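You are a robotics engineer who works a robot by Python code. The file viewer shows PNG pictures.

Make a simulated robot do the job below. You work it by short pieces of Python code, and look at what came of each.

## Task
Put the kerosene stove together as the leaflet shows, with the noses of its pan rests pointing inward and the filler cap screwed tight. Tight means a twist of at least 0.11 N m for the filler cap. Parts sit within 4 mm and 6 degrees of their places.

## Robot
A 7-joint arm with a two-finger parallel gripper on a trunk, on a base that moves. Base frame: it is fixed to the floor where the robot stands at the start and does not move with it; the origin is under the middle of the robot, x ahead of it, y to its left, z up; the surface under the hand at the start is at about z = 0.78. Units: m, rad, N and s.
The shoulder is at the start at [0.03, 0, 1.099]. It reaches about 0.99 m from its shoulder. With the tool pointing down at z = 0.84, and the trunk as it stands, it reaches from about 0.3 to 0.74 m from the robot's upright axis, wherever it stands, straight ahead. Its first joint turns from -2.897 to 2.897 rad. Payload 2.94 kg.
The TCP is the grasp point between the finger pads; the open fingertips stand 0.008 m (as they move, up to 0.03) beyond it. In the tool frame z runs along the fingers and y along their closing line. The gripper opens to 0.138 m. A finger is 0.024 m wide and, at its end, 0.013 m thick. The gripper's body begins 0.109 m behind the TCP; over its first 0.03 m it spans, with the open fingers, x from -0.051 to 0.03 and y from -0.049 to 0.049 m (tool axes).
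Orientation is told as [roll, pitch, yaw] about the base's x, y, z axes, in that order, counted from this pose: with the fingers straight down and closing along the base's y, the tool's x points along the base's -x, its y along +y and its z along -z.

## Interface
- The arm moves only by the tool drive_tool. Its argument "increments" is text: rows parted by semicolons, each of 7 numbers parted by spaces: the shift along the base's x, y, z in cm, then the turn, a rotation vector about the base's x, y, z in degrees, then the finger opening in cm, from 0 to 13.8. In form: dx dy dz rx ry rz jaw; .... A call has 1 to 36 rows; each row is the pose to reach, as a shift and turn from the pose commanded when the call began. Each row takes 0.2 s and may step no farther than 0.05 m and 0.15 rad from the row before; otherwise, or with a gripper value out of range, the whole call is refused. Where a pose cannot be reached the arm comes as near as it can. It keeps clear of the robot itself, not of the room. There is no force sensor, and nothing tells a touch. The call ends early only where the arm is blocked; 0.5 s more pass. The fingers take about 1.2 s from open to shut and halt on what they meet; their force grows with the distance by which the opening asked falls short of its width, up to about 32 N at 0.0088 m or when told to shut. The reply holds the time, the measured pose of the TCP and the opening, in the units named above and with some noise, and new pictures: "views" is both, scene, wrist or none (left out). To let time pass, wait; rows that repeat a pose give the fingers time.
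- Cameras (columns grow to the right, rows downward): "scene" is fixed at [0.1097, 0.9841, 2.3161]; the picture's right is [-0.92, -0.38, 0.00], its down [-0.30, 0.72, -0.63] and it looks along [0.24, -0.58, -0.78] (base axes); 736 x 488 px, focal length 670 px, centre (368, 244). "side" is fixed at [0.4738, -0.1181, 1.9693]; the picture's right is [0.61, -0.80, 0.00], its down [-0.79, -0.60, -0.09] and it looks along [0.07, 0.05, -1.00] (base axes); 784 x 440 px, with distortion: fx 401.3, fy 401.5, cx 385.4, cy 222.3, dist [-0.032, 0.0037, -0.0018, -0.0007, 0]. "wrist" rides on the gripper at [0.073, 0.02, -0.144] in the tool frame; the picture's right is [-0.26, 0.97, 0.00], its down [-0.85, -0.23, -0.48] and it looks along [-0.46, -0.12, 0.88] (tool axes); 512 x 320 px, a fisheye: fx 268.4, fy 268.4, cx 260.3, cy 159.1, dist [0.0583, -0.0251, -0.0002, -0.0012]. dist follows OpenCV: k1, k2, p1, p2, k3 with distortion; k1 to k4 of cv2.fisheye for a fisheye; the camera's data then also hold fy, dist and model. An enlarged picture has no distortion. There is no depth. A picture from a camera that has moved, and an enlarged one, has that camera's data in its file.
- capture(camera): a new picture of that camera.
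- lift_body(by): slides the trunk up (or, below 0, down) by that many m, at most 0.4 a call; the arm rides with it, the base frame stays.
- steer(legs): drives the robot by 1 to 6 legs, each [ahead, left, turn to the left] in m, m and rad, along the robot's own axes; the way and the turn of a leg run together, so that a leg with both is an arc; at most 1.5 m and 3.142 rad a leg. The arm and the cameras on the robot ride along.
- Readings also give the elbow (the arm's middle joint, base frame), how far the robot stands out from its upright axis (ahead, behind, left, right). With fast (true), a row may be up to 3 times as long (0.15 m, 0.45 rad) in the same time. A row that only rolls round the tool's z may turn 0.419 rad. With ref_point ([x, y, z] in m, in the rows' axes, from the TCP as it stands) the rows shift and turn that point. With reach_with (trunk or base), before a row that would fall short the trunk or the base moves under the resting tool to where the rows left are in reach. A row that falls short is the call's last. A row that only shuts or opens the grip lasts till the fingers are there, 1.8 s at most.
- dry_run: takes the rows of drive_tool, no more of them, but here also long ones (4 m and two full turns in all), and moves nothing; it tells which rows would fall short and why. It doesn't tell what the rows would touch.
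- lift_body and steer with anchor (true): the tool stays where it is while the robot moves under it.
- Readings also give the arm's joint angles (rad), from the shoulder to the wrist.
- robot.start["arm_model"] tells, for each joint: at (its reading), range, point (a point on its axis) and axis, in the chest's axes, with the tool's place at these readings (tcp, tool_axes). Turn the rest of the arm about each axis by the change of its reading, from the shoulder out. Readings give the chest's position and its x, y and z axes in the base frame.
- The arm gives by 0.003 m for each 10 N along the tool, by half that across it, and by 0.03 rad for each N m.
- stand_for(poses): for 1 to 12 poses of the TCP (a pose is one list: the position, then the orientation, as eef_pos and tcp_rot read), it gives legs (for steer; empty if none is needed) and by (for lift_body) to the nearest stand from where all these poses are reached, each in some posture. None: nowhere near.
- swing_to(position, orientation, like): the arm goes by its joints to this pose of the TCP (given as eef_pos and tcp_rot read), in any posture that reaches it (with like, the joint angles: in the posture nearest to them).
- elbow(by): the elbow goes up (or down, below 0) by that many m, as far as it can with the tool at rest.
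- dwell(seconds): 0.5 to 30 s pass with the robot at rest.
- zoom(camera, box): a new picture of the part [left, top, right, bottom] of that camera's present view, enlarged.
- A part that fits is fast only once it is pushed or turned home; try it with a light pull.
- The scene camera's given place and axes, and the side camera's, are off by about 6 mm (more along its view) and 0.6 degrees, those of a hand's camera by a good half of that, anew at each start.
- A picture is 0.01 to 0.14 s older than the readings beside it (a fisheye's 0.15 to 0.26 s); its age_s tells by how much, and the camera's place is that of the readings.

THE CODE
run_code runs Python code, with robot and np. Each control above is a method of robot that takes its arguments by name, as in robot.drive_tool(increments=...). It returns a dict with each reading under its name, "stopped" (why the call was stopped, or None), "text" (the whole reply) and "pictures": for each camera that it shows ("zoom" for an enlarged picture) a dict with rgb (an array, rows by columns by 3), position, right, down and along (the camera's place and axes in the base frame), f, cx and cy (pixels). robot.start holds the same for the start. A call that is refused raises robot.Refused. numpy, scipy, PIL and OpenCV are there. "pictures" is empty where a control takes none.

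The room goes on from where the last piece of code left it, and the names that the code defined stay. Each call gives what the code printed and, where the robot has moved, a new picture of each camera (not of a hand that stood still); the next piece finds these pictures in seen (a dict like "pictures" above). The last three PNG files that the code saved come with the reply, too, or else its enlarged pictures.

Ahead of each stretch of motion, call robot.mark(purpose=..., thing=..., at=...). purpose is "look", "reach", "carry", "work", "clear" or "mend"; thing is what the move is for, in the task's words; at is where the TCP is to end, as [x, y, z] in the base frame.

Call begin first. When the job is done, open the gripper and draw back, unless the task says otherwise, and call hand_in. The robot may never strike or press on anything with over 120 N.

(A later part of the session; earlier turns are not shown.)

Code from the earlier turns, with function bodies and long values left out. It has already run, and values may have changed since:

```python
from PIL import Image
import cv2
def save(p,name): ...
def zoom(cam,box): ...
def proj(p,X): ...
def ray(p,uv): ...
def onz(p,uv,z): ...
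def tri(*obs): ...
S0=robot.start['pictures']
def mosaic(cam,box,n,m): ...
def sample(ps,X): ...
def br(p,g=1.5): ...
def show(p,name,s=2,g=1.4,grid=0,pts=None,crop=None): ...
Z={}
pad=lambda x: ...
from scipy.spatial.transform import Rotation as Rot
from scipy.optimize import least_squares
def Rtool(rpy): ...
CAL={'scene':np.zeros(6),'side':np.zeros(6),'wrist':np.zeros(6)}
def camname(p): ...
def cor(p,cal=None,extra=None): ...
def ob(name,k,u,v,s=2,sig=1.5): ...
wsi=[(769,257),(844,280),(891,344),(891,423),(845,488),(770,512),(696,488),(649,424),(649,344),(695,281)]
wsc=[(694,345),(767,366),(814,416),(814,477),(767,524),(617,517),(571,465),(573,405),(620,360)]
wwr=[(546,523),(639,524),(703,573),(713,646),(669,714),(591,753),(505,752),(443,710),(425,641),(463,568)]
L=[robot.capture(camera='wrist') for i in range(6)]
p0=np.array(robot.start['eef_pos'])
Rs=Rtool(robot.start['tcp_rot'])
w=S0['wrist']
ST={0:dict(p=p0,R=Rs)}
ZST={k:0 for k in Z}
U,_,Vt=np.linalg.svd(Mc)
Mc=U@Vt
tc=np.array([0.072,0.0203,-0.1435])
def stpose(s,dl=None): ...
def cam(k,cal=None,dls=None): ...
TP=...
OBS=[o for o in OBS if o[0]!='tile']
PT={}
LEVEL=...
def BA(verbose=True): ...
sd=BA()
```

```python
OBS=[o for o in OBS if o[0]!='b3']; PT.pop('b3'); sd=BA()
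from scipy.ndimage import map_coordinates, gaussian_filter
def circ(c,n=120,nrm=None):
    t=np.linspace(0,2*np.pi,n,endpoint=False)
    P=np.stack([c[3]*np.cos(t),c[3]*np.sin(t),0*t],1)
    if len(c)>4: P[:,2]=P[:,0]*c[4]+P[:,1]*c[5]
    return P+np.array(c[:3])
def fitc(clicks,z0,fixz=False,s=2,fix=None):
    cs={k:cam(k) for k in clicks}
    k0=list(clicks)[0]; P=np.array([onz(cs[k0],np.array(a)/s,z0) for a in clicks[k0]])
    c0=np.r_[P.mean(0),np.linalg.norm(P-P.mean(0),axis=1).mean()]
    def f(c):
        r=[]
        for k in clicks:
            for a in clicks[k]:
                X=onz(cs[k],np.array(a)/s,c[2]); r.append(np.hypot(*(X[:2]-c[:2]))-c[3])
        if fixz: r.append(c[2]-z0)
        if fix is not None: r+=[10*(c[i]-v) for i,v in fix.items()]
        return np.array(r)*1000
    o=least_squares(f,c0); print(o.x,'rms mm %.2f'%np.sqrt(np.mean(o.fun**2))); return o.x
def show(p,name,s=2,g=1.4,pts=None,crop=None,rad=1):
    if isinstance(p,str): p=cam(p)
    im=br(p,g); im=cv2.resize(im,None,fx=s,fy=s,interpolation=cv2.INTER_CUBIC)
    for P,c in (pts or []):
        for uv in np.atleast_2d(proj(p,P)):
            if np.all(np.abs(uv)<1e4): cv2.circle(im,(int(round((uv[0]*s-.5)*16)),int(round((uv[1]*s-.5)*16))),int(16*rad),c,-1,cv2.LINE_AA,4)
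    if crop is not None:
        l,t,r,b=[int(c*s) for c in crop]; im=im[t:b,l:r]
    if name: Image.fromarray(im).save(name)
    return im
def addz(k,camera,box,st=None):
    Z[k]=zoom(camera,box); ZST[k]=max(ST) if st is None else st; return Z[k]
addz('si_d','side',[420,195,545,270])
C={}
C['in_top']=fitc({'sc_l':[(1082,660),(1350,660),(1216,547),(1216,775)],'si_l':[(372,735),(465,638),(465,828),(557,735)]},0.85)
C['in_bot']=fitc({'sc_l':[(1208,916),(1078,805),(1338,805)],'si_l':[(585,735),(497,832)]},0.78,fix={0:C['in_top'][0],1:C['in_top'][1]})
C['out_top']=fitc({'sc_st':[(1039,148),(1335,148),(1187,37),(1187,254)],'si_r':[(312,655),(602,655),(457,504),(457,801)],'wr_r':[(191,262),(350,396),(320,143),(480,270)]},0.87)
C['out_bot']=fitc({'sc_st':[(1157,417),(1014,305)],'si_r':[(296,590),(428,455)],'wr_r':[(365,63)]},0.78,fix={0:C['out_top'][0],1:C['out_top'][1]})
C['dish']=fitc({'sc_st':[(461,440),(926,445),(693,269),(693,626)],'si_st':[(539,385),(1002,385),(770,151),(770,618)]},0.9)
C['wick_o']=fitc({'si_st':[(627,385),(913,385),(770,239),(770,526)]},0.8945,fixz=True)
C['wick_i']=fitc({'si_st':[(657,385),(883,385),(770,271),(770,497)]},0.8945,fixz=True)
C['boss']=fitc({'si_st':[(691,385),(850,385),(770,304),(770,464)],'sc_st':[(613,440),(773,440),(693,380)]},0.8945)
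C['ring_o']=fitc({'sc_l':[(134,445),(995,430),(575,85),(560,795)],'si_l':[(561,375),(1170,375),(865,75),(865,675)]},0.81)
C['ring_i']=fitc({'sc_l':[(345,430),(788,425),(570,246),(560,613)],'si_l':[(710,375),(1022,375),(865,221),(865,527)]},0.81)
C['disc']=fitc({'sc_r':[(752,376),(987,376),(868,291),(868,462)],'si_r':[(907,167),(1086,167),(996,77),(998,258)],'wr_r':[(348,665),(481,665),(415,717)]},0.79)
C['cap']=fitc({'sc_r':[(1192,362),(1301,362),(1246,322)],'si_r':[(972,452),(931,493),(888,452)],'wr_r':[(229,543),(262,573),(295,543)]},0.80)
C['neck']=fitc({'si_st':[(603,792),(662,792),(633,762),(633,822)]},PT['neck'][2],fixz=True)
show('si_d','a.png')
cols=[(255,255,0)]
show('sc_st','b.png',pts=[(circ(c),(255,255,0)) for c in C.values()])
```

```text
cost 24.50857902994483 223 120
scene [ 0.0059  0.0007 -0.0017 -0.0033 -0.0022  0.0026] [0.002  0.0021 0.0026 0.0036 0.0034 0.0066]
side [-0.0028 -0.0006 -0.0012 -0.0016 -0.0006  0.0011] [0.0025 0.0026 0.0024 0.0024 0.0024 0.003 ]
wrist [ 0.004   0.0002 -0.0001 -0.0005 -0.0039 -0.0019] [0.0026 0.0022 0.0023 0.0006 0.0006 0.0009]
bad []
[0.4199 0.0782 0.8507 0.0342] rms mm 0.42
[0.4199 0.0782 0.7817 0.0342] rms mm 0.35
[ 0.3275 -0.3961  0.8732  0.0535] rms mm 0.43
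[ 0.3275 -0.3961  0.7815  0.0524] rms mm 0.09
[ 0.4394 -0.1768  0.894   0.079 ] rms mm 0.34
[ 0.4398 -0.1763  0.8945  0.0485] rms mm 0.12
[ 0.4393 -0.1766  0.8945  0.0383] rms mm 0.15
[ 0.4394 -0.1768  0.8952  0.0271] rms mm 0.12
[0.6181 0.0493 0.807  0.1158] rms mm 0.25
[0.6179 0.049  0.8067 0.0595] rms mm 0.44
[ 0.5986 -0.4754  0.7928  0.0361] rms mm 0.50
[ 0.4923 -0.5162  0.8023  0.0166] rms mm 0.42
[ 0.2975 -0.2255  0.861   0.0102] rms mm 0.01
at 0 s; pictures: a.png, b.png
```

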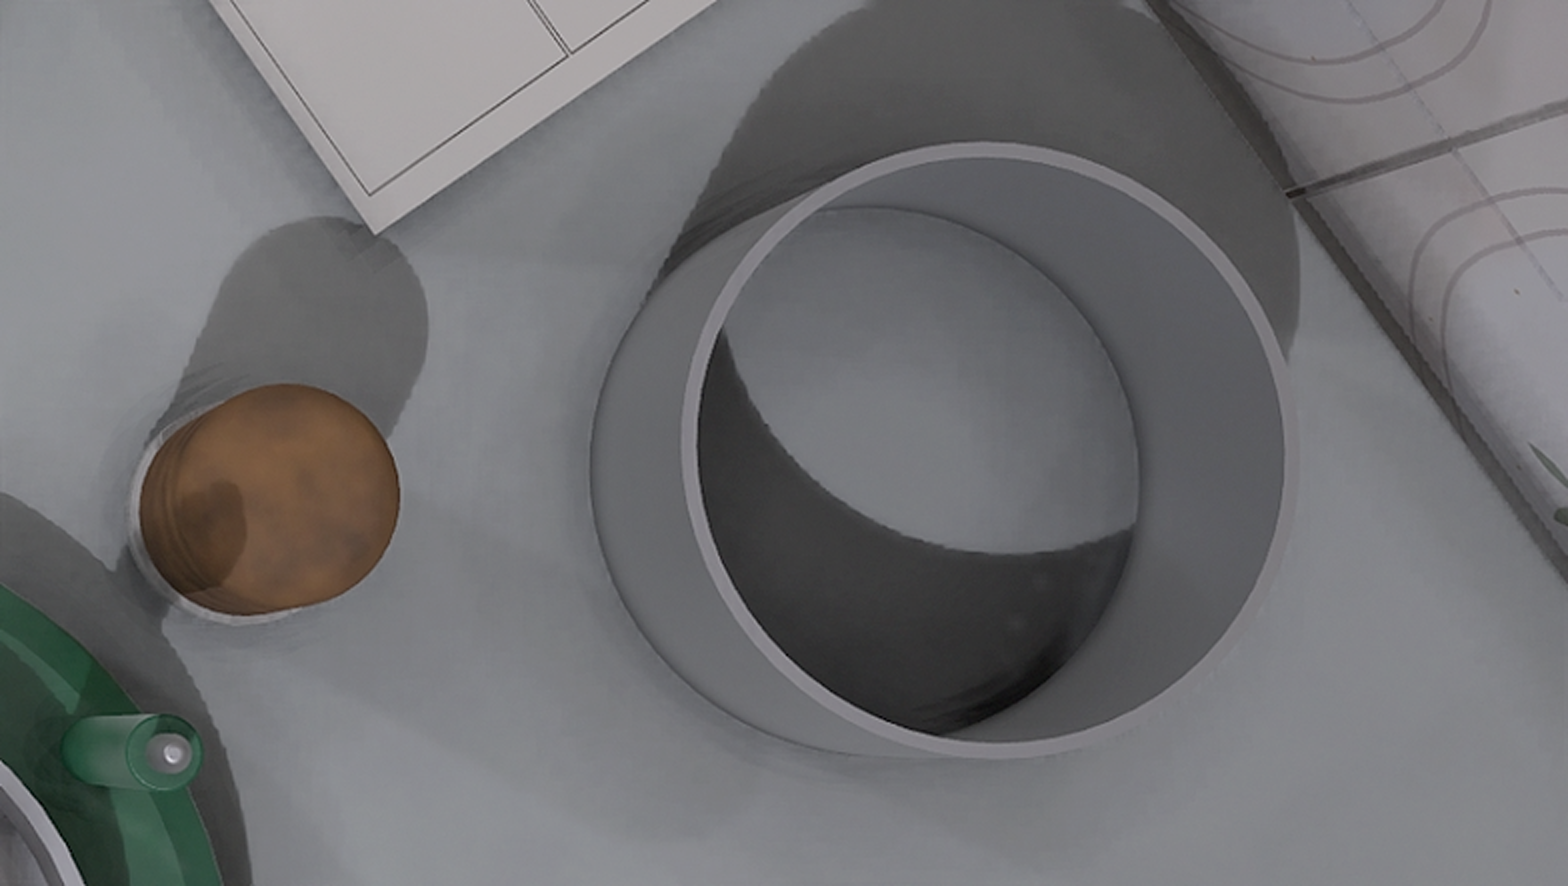

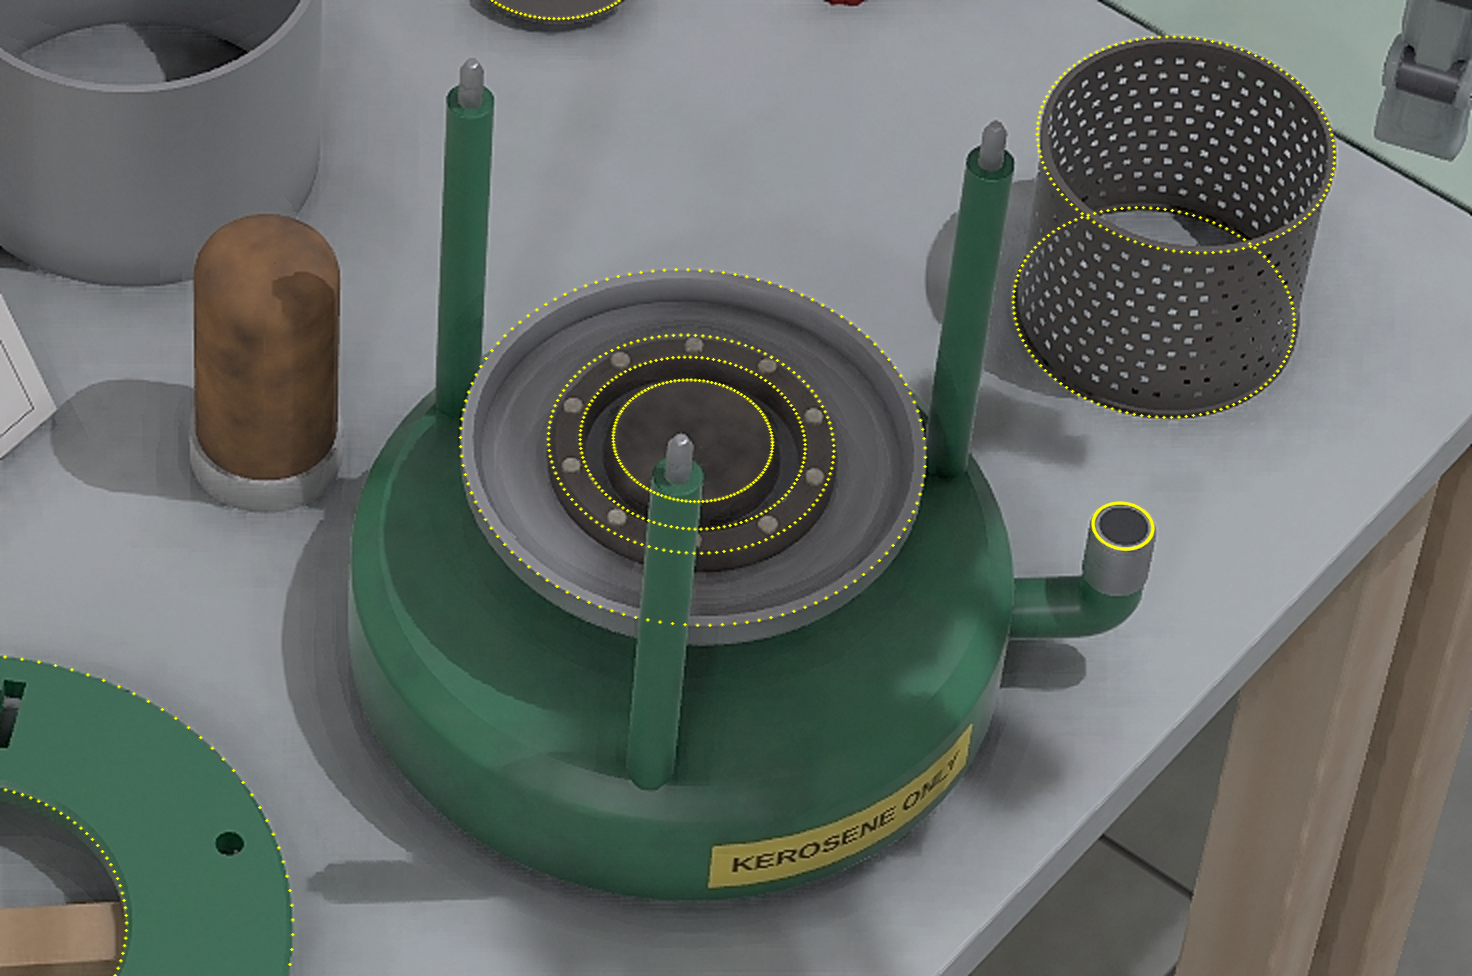

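```python
C['dr_top']=fitc({'sc_r':[(73,380),(570,380),(321,201),(321,555)],'si_d':[(681,450),(1299,450),(990,141),(990,759)]},0.89)
C['dr_topi']=fitc({'sc_r':[(84,380),(558,380),(321,210),(321,545)],'si_d':[(697,450),(1284,450),(990,157),(990,742)]},0.89)
C['dr_bot']=fitc({'sc_r':[(328,805)],'si_d':[(590,470)],'wr_r':[(740,657)]},0.78,fix={0:C['dr_top'][0],1:C['dr_top'][1]})
for n in ['pinA','pinB','pinC','neck','hA','hB','hC','s1','s2','s3','cap','knob','b1','b2']: print(n,PT[n])
pc=np.mean([PT[n] for n in ['pinA','pinB','pinC']],0); hc=np.mean([PT[n] for n in ['hA','hB','hC']],0)
def pol(P,c): d=P-c; return round(np.hypot(d[0],d[1]),4),round(np.degrees(np.arctan2(d[1],d[0])),2)
print(pc,[pol(PT[n],pc) for n in ['pinA','pinB','pinC','neck']]); print(hc,[pol(PT[n],hc) for n in ['hA','hB','hC','s1','s2','s3']])
def T2(a,ua,b,ub): 
    X,e=tri((cam(a),np.array(ua)/2),(cam(b),np.array(ub)/2)); print(X,np.round(e,4)); return X
print('post shoulder'); T2('sc_st',(470,101),'si_st',(1037,211)); T2('sc_st',(990,163),'si_st',(814,731))
print('rest noses'); 
T2('sc_p',(564,217),'si_p',(1008,1283-976));T2('sc_p',(497,422),'si_p',(818,1203-976));T2('sc_p',(429,635),'si_p',(629,1124-976))
print('rest tails');T2('sc_p',(928,268),'si_p',(874,1585-976));T2('sc_p',(866,476),'si_p',(684,1505-976));T2('sc_p',(803,688),'si_p',(494,1424-976))
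print('tail bottom');T2('sc_p',(948,331),'si_p',(890,1630-976))
print('bottle'); T2('sc_st',(267,250),'si_d',(290,492))
addz('sc_b','scene',[385,205,455,265]); addz('si_b','side',[355,242,440,318]); addz('sc_c','scene',[385,158,455,195])
show('sc_b','a.png',g=2);show('si_b','b.png',g=2);show('sc_c','c.png',g=2)
```

```text
[ 0.7124 -0.3236  0.8887  0.071 ] rms mm 0.21
[ 0.7125 -0.3237  0.8886  0.0674] rms mm 0.22
[ 0.7124 -0.3235  0.6626  0.0458] rms mm 5.47
pinA [ 0.535  -0.2052  1.0132]
pinB [ 0.3667 -0.2451  1.0129]
pinC [ 0.4159 -0.0793  1.0134]
neck [ 0.2976 -0.2256  0.861 ]
hA [0.7132 0.0183 0.8094]
hB [ 0.5437 -0.0172  0.8094]
hC [0.5977 0.1475 0.8094]
s1 [ 0.6363 -0.0382  0.8094]
s2 [0.5331 0.0773 0.8093]
s3 [0.685  0.109  0.8094]
cap [ 0.4923 -0.5176  0.8006]
knob [ 0.5987 -0.4758  0.81  ]
b1 [0.6984 0.2952 0.7865]
b2 [0.6692 0.4112 0.7866]
[ 0.4392 -0.1765  1.0132] [(np.float64(0.1), np.float64(-16.67)), (np.float64(0.0998), np.float64(-136.61)), (np.float64(0.1), np.float64(103.45)), (np.float64(0.1498), np.float64(-160.88))]
[0.6182 0.0495 0.8094] [(np.float64(0.1), np.float64(-18.2)), (np.float64(0.1), np.float64(-138.15)), (np.float64(0.1001), np.float64(101.81)), (np.float64(0.0896), np.float64(-78.35)), (np.float64(0.0895), np.float64(161.9)), (np.float64(0.0894), np.float64(41.66))]
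post shoulder
[ 0.5348 -0.2046  0.9966] [0. 0.]
[ 0.3667 -0.2453  0.9956] [0.0003 0.0003]
rest noses
[0.7661 0.3311 0.8262] [0.0003 0.0003]
[0.7561 0.3719 0.8261] [0.0003 0.0003]
[0.746  0.4127 0.8256] [0.0003 0.0003]
rest tails
[0.7008 0.3143 0.8248] [0.0003 0.0003]
[0.6908 0.3552 0.8243] [0.0004 0.0004]
[0.6808 0.3959 0.8245] [0.0003 0.0003]
tail bottom
[0.6999 0.3143 0.8024] [0.0004 0.0004]
bottle
[ 0.6065 -0.2014  0.8951] [0.0002 0.0002]
at 0 s; pictures: a.png, b.png, c.png
```

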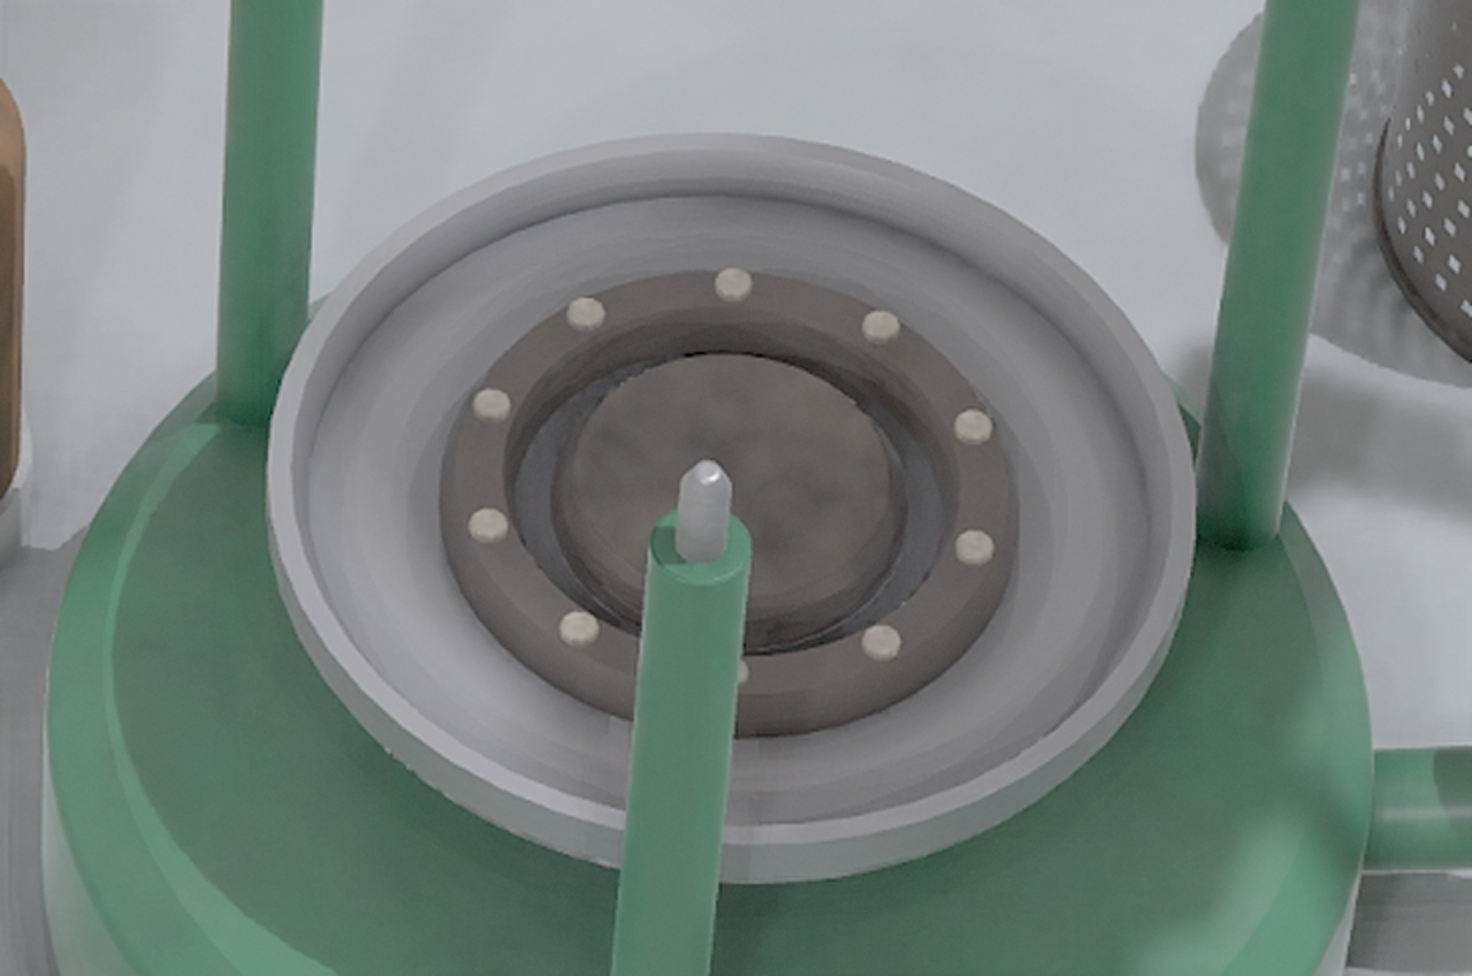

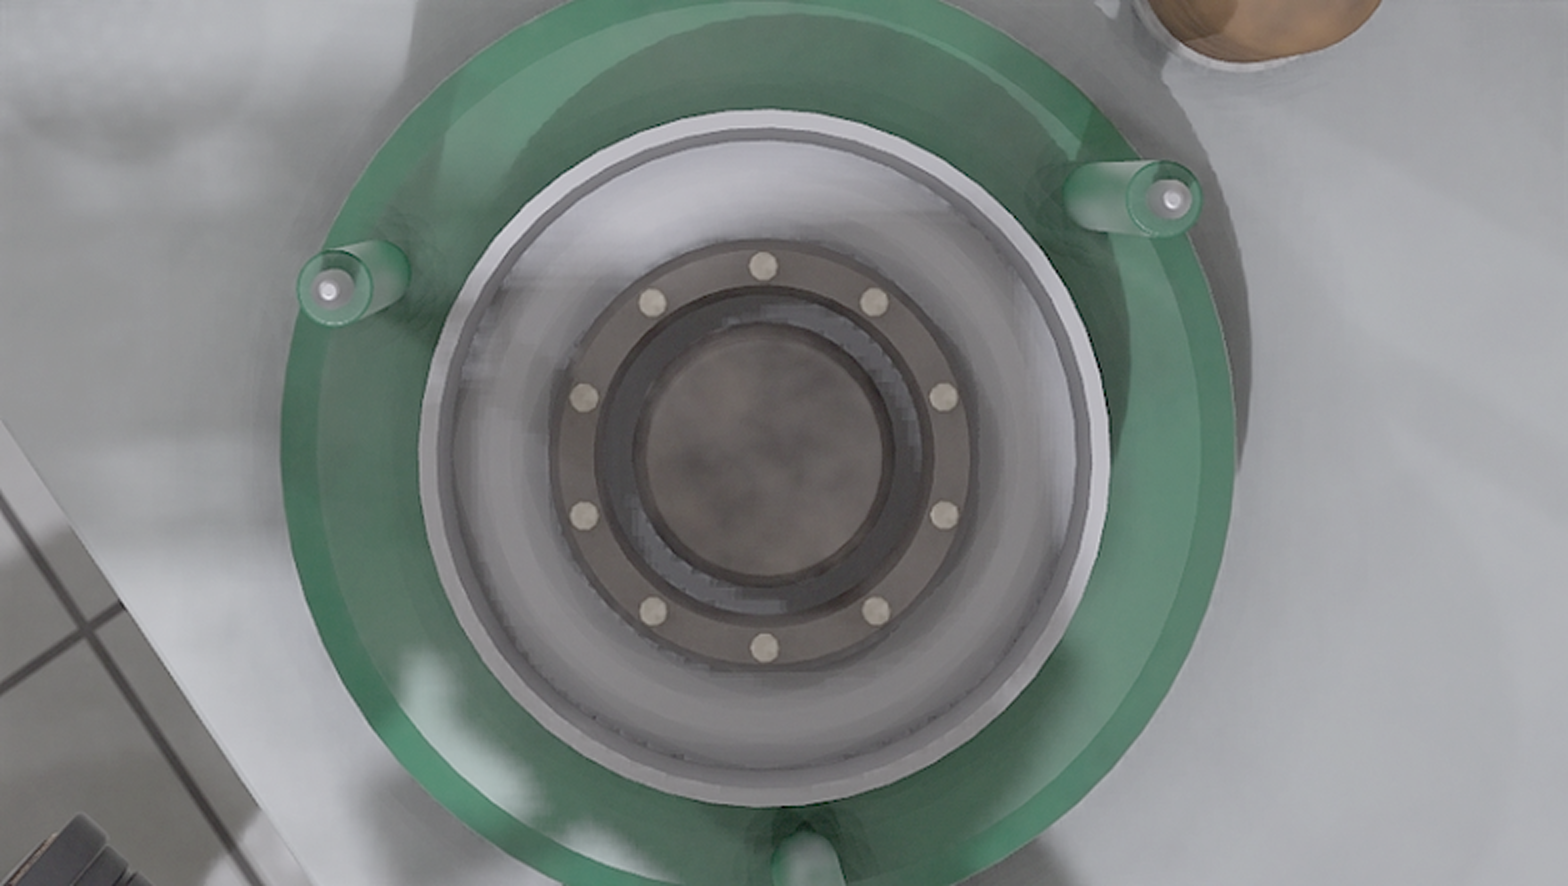

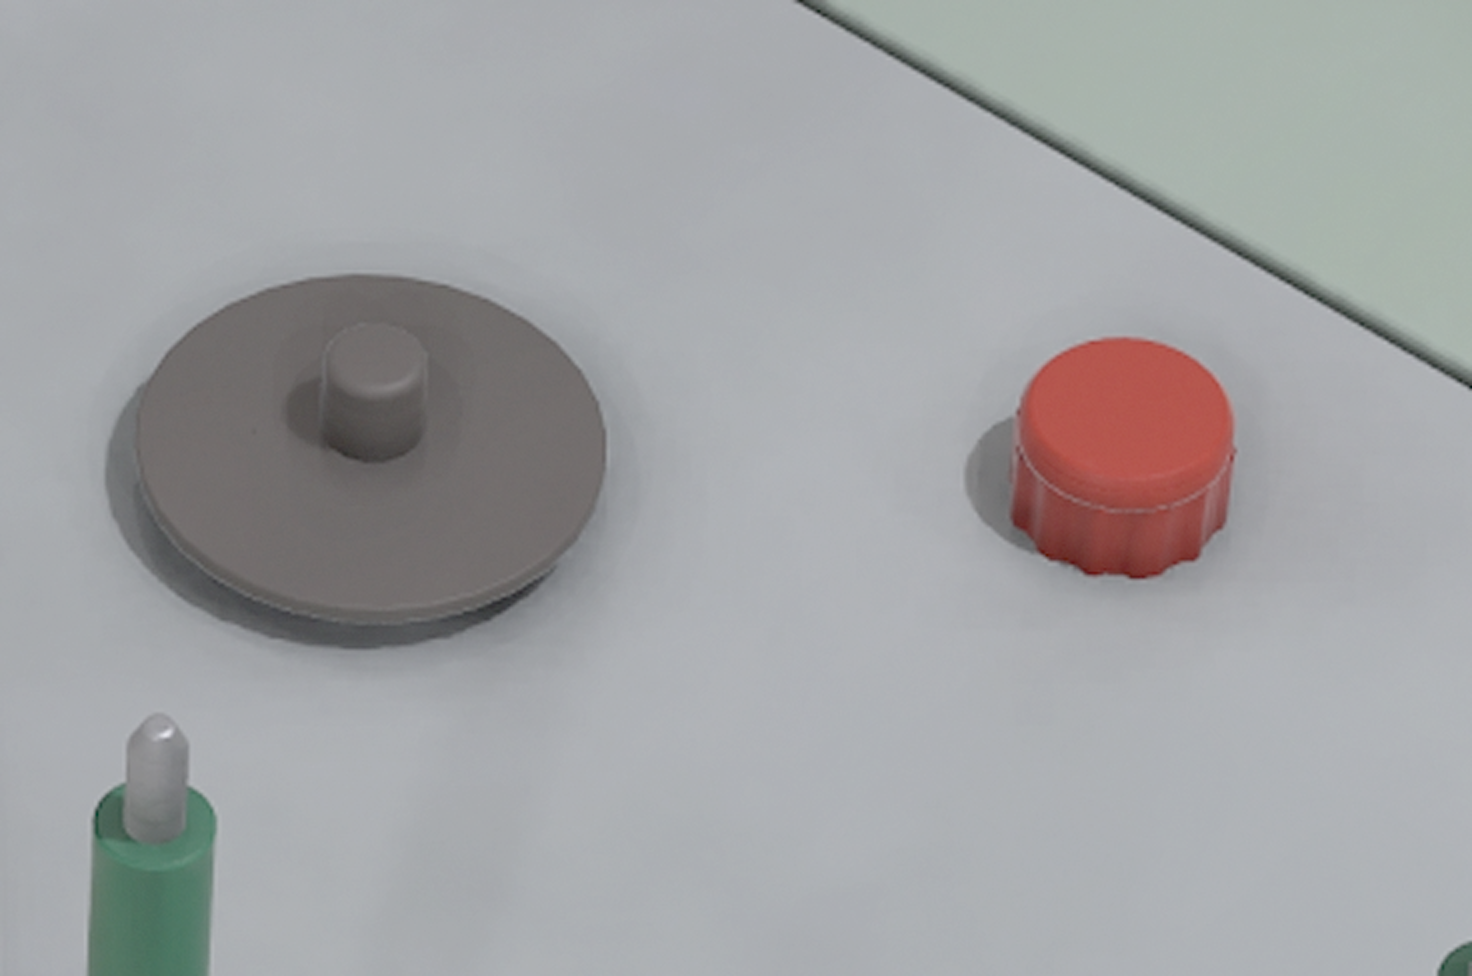

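```python
Z['sc0']=S0['scene'];Z['si0']=S0['side'];ZST['sc0']=ZST['si0']=0
print([onz(cam('si_l'),np.array(a)/2,0.78) for a in [(0,275),(408,885)]],onz(cam('si_g'),np.array((1383,620))/2,0.78))
print('back',onz(cam('si_r'),np.array((1553,168))/2,0.78),onz(cam('si_d'),np.array((1290,195))/2,0.78))
print('leaflet',[tri((cam('sc0'),a),(cam('si0'),b))[0] for a,b in [((180,229),(416,27)),((299,144),(516,166)),((340,231),(448,213)),((236,319),(369,102))]])
d=np.radians
poses=[[0.492,-0.517,0.81,0,0,d(60)],[0.2976,-0.2256,0.88,0,0,d(100)],[0.2976,-0.2256,0.88,0,0,d(-140)],[0.42,0.078,0.86,0,0,0],[0.599,-0.476,0.825,0,0,0],[0.3275,-0.396,0.87,0,0,0],[0.65,-0.29,0.89,0,0,d(60)],[0.44,-0.176,1.16,0,0,0],[0.72,0.32,0.835,0,0,d(14)],[0.70,0.40,0.835,0,0,d(14)],[0.70,0.40,0.9,0,0,d(14)]]
for pp in [poses,poses[:8],poses[7:]]:
    r=robot.stand_for(poses=[[float(a) for a in p] for p in pp]); print(r['text'])
show(zoom('scene',[400,230,660,488]),'a.png')
show(zoom('side',[150,220,460,439]),'b.png')
```

```text
[array([0.4471, 0.3453, 0.78  ]), array([0.3571, 0.0715, 0.78  ])] [ 0.1794 -0.4748  0.78  ]
back [ 0.7365 -0.6587  0.78  ] [ 0.8348 -0.3672  0.78  ]
leaflet [array([0.9597, 0.1612, 1.0465]), array([ 0.8257, -0.2307,  1.0483]), array([ 0.6887, -0.1846,  0.7869]), array([0.8172, 0.2083, 0.7884])]
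legs: [[0.225, 0.075, 0.0], [0.0, 0.0, -0.262]]
by: -0.2
legs: [[0.15, -0.075, 0.0]]
by: -0.2
legs: [[0.15, 0.15, 0.0]]
by: 0.0
at 0 s; pictures: scene, wrist, side, a.png, b.png
```

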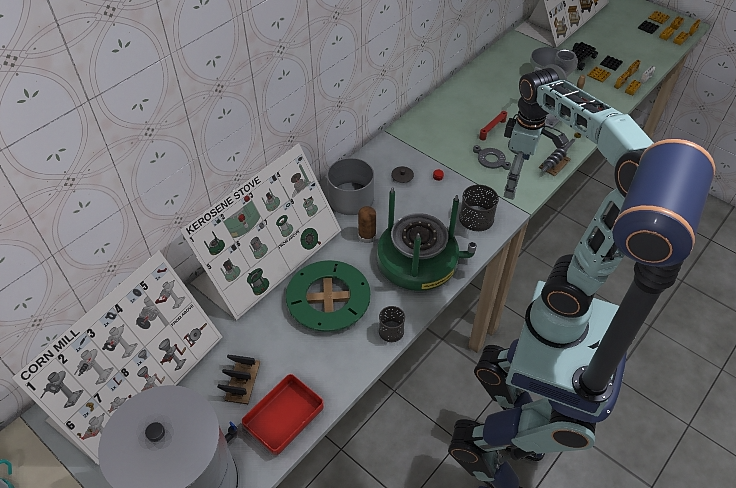

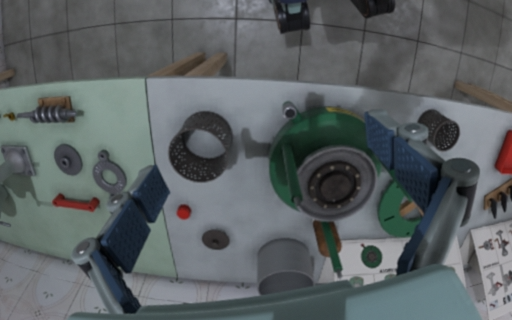

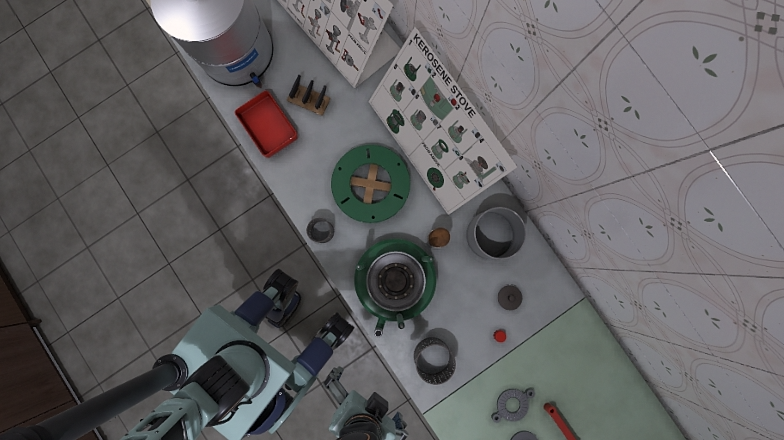

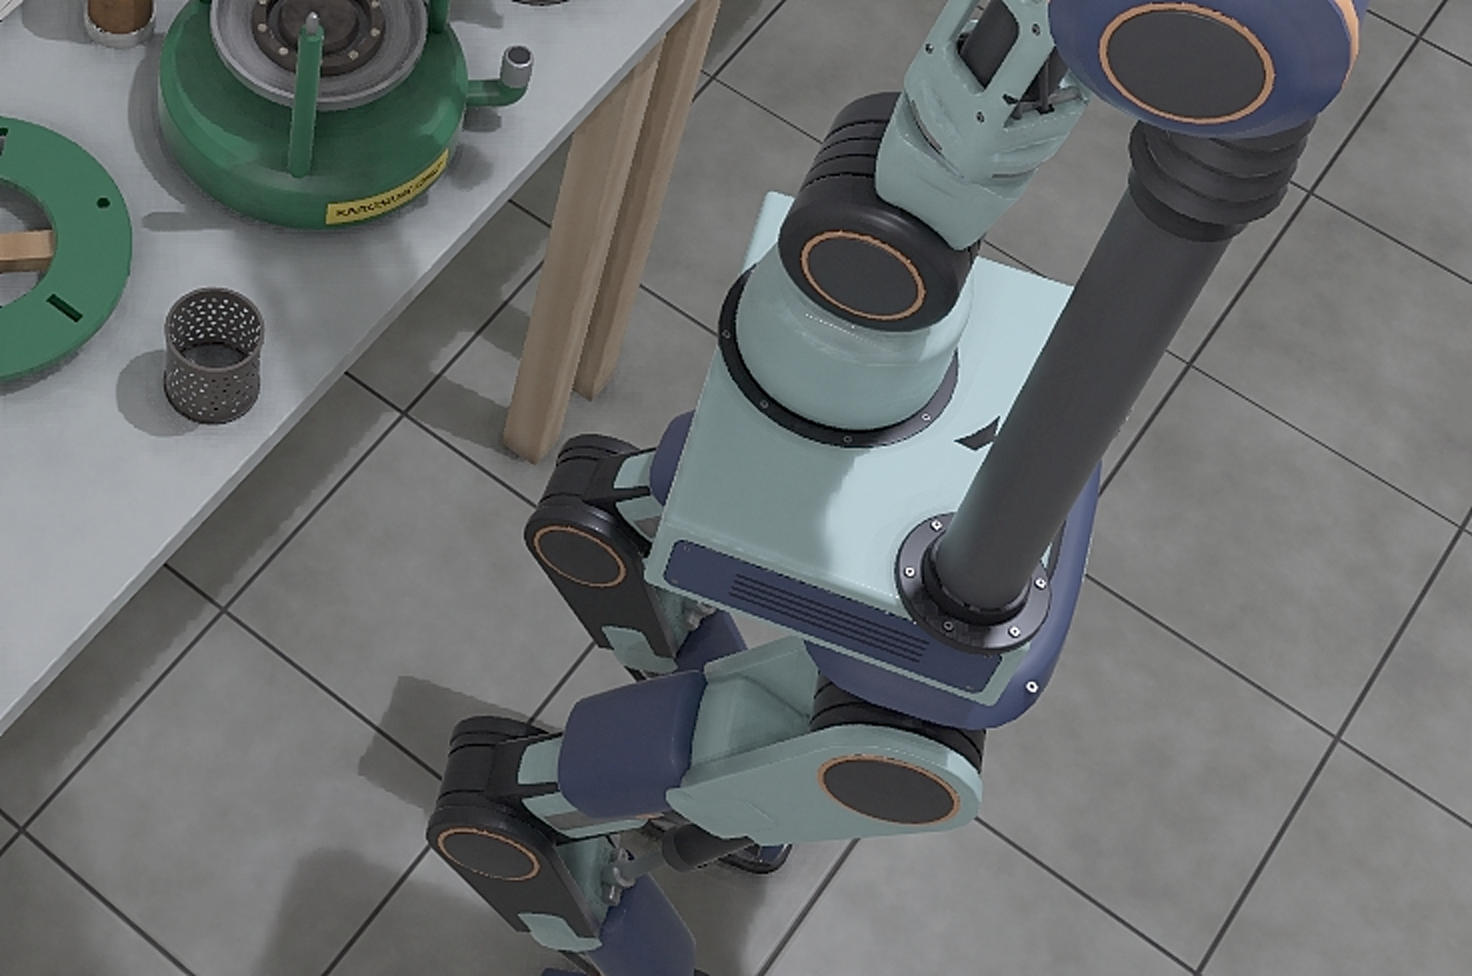

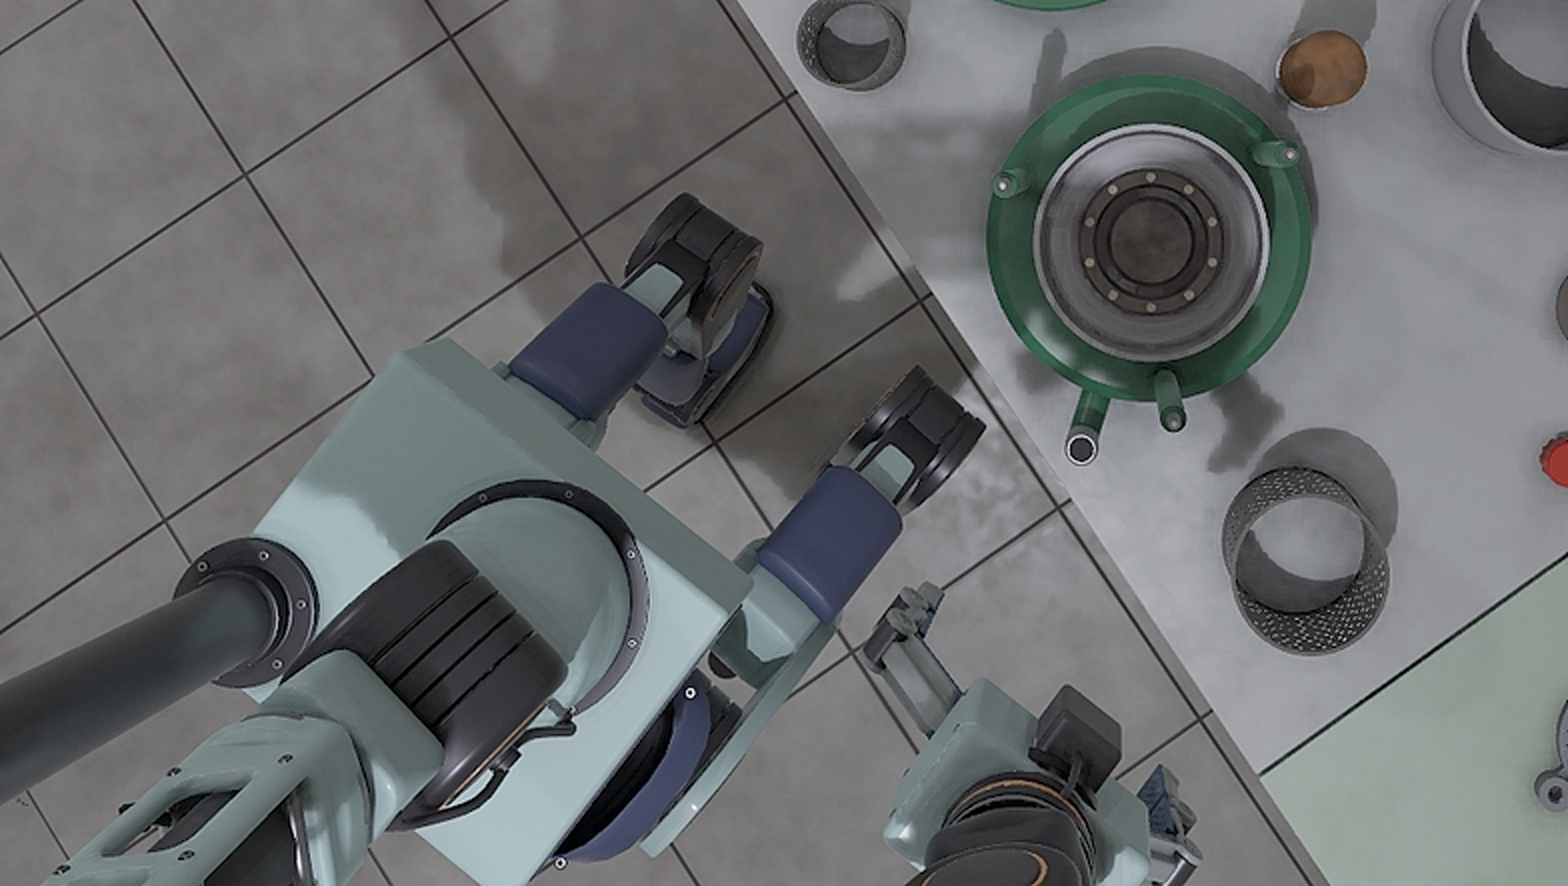

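```python
CMD=dict(p=np.array([0.2270,-0.2576,1.1335]),R=Rot.identity(),yaw=0.0,jaw=13.8)   # R: rotation from the zero orientation
def orient(yaw,tilt=(0,0)): return Rot.from_rotvec([tilt[0],tilt[1],0])*Rot.from_euler('z',yaw,degrees=True)
def rowtxt(rows,base=None):
    base=base or CMD; out=[]
    for p,yaw,jaw,tilt in rows:
        rv=(orient(yaw,tilt)*base['R'].inv()).as_rotvec(degrees=True)
        dy=yaw-base['yaw']
        if abs(dy)>170:
            n=np.linalg.norm(rv)
            if n>1e-6:
                c=[rv*(n+360*k)/n for k in (-2,-1,0,1)]; rv=min(c,key=lambda a:abs(a[2]-dy))
        dp=(np.asarray(p)-base['p'])*100
        out.append('%.3f %.3f %.3f %.3f %.3f %.3f %.2f'%(*dp,*rv,jaw))
    return '; '.join(out)
def plan(wps,base=None,acc=0.45,wmax=40.,dt=0.2):
    """wps: dicts p,yaw,jaw,v,r,tilt ; corners are rounded by r; jaw is switched as the leg begins"""
    b=base or CMD; K=0.22/wmax
    P=[np.r_[b['p'],b['yaw'],b.get('tilt',(0,0))]]; J=[];V=[];Rr=[]
    jaw=b['jaw']
    for w in wps:
        P.append(np.r_[w.get('p',P[-1][:3]),w.get('yaw',P[-1][3]),w.get('tilt',P[-1][4:])]); jaw=w.get('jaw',jaw); J.append(jaw);V.append(w.get('v',0.22));Rr.append(w.get('r',0.04))
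    P=np.array(P); n=len(wps)
    ln=[max(np.linalg.norm(P[i+1,:3]-P[i,:3]),abs(P[i+1,3]-P[i,3])*K,1e-5) for i in range(n)]
    pts=[];leg=[]
    cur=P[0]
    for i in range(n):
        if i<n-1:
            r1=min(Rr[i],ln[i]*(0.5 if i>0 else 0.8));r2=min(Rr[i],ln[i+1]*(0.5 if i<n-2 else 0.8))
            a=P[i+1]+(P[i]-P[i+1])*r1/ln[i]; c=P[i+1]+(P[i+2]-P[i+1])*r2/ln[i+1]
        else: a=P[i+1]
        for t in np.linspace(0,1,80,endpoint=False): pts.append(cur+(a-cur)*t);leg.append(i)
        if i<n-1:
            for t in np.linspace(0,1,40,endpoint=False): pts.append((1-t)**2*a+2*t*(1-t)*P[i+1]+t*t*c);leg.append(i if t<.5 else i+1)
            cur=c
    pts.append(P[-1]);leg.append(n-1);pts=np.array(pts)
    D=np.diff(pts,axis=0); ds=np.maximum(np.maximum(np.linalg.norm(D[:,:3],axis=1),np.abs(D[:,3])*K),1e-9)
    v=np.array([V[l] for l in leg],float); v[0]=min(v[0],0.03);v[-1]=min(v[-1],0.015)
    for i in range(1,len(v)): v[i]=min(v[i],np.sqrt(v[i-1]**2+2*acc*ds[i-1]))
    for i in range(len(v)-2,-1,-1): v[i]=min(v[i],np.sqrt(v[i+1]**2+2*acc*ds[i]))
    T=np.r_[0,np.cumsum(ds/((v[1:]+v[:-1])/2))]; N=max(1,int(np.ceil(T[-1]/dt)))
    rows=[]
    for t in np.linspace(0,T[-1],N+1)[1:]:
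        q=np.array([np.interp(t,T,pts[:,j]) for j in range(6)]); l=leg[min(np.searchsorted(T,t-1e-9),len(leg)-1)]
        rows.append((q[:3],q[3],J[l],tuple(q[4:])))
    return rows
def dry(rows):
    r=robot.dry_run(increments=rowtxt(rows)); print(r['text']); return r
sh=np.array([0.095,0.02,0])
def row(p,yaw,jaw=5.,tilt=(0,0)): return (np.array(p,float),yaw,jaw,tilt)
for name,L in {'cap':[([0.492,-0.517,1.0],45),([0.492,-0.517,0.81],45),([0.42,-0.42,1.0],90),([0.2976,-0.2256,0.95],120),([0.2976,-0.2256,0.88],120),([0.2976,-0.2256,0.88],0),([0.2976,-0.2256,0.88],-150)],
 'disc':[([0.599,-0.476,0.95],0),([0.599,-0.476,0.825],0)],
 'inner':[([0.42,0.078,1.1],0),([0.42,0.078,0.85],0),([0.42,0.078,1.12],0),([0.44,-0.176,1.12],0),([0.44,-0.176,0.96],0)],
 'drum':[([0.65,-0.29,1.0],60),([0.65,-0.29,0.89],60),([0.62,-0.29,1.15],60),([0.38,-0.14,1.15],60)],
 'rest':[([0.70,0.40,0.95],14),([0.70,0.40,0.835],14)]}.items():
    print(name); dry([row(np.array(p)-sh,y) for p,y in L])
```

```text
cap
every row is in reach
disc
every row is in reach
inner
every row is in reach
drum
every row is in reach
rest
every row is in reach
at 0 s; pictures: scene, wrist, side
```

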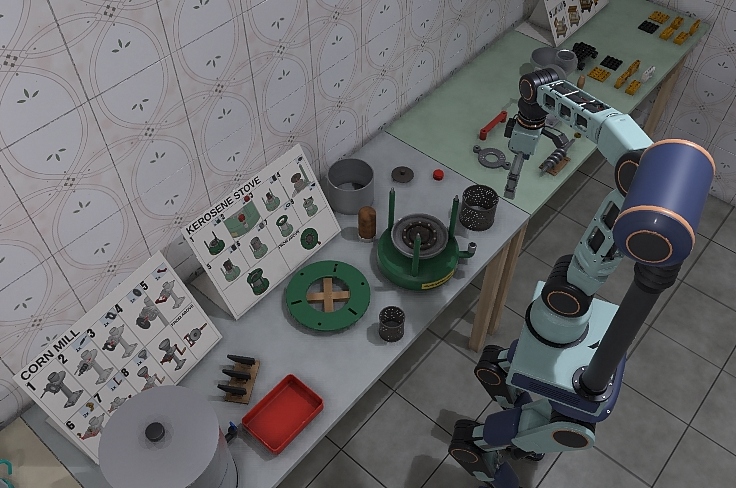

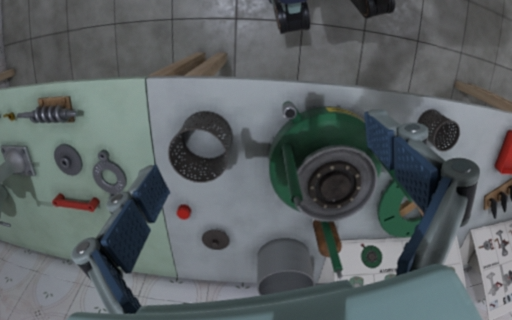

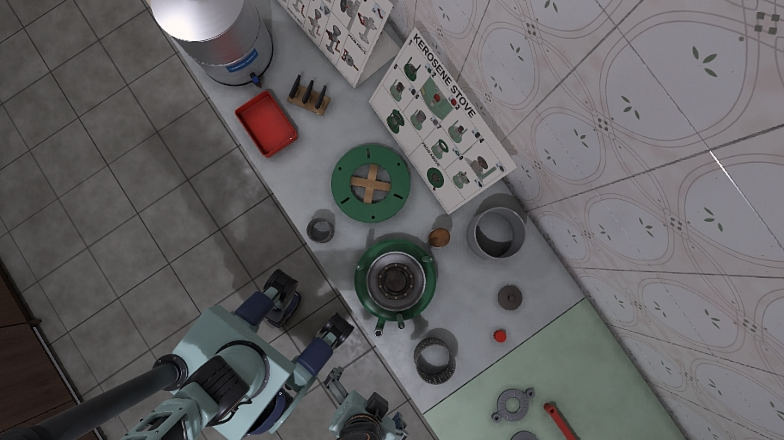

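```python
robot.mark(purpose='reach',thing='filler cap',at=[0.492,-0.517,0.812])
r=robot.steer(legs=[[0.10,0.02,0.0]]); print(r['text']); LAST=r
print(r['eef_pos'],r['tcp_rot'],r['joint angles'])
w1=robot.capture(camera='wrist')['pictures']['wrist']
Rr=Rtool(r['tcp_rot']);print(Rr.T@(w1['position']-np.array(r['eef_pos'])),Rr.T@w1['right'],Rr.T@w1['down'],Rr.T@w1['along'])
```

```text
t: 1.4
eef_pos: [0.3297, -0.2382, 1.1327]
tcp_rot: [0.001, 0.001, 0.0]
gripper_width: 0.1378
joint angles: [0.122, -0.213, -0.679, 1.983, -0.138, 1.328, -0.757]
elbow: [0.0813, 0.0057, 1.4552]
trunk travel left (down, up): [-0.319, 0.135]
robot x, y, heading: [0.1016, 0.0179, 0.002]
stands out: [0.283, 0.283, 0.283, 0.351]
chest position: [0.1027, 0.0194, 1.0988]
chest axes: [[1.0, 0.0, -0.0003], [0.0, 1.0, -0.0001], [0.0003, 0.0001, 1.0]]
[0.3297, -0.2382, 1.1327] [0.001, 0.001, 0.0] [0.122, -0.213, -0.679, 1.983, -0.138, 1.328, -0.757]
[ 0.0729  0.0215 -0.1438] [-0.2626  0.9649  0.0007] [-0.848  -0.2304 -0.4773] [-0.4604 -0.126   0.8787]
at 1 s; pictures: scene, wrist, side
```

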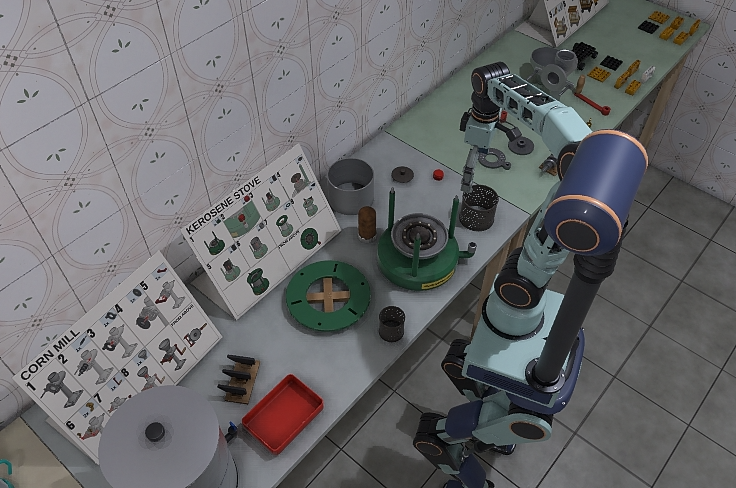

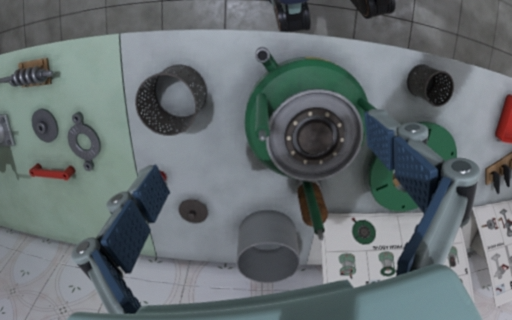

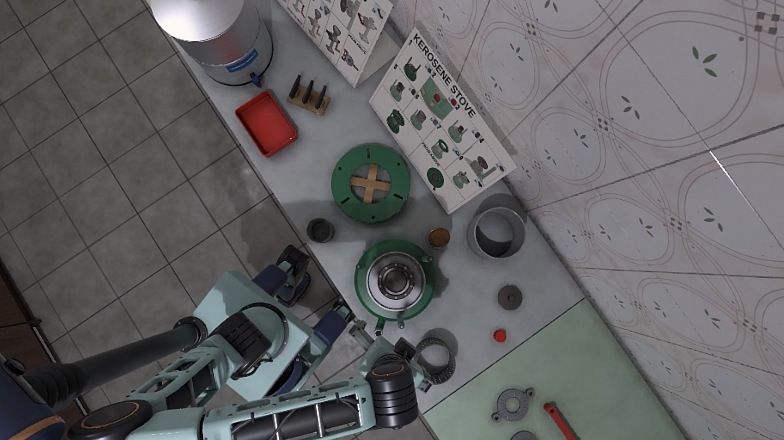

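```python
def station(r):
    s=max(ST)+1; ST[s]=dict(p=np.array(r['eef_pos'],float),R=Rtool(r['tcp_rot']),r={k:v for k,v in r.items() if k!='pictures'}); return s
station(LAST)
CMD['p']=np.array([0.3297,-0.2382,1.1331])
addz('w1a','wrist',[235,40,375,180]); addz('w1b','wrist',[340,50,500,250]); addz('s1g','side',[335,300,445,400])
allp=[(np.array([PT[n] for n in PT if n[0]!='T']),(255,0,255))]
show('w1a','a.png',pts=allp);show('w1b','b.png',pts=allp);show('s1g','c.png')
```

```text
at 1 s; pictures: a.png, b.png, c.png
```

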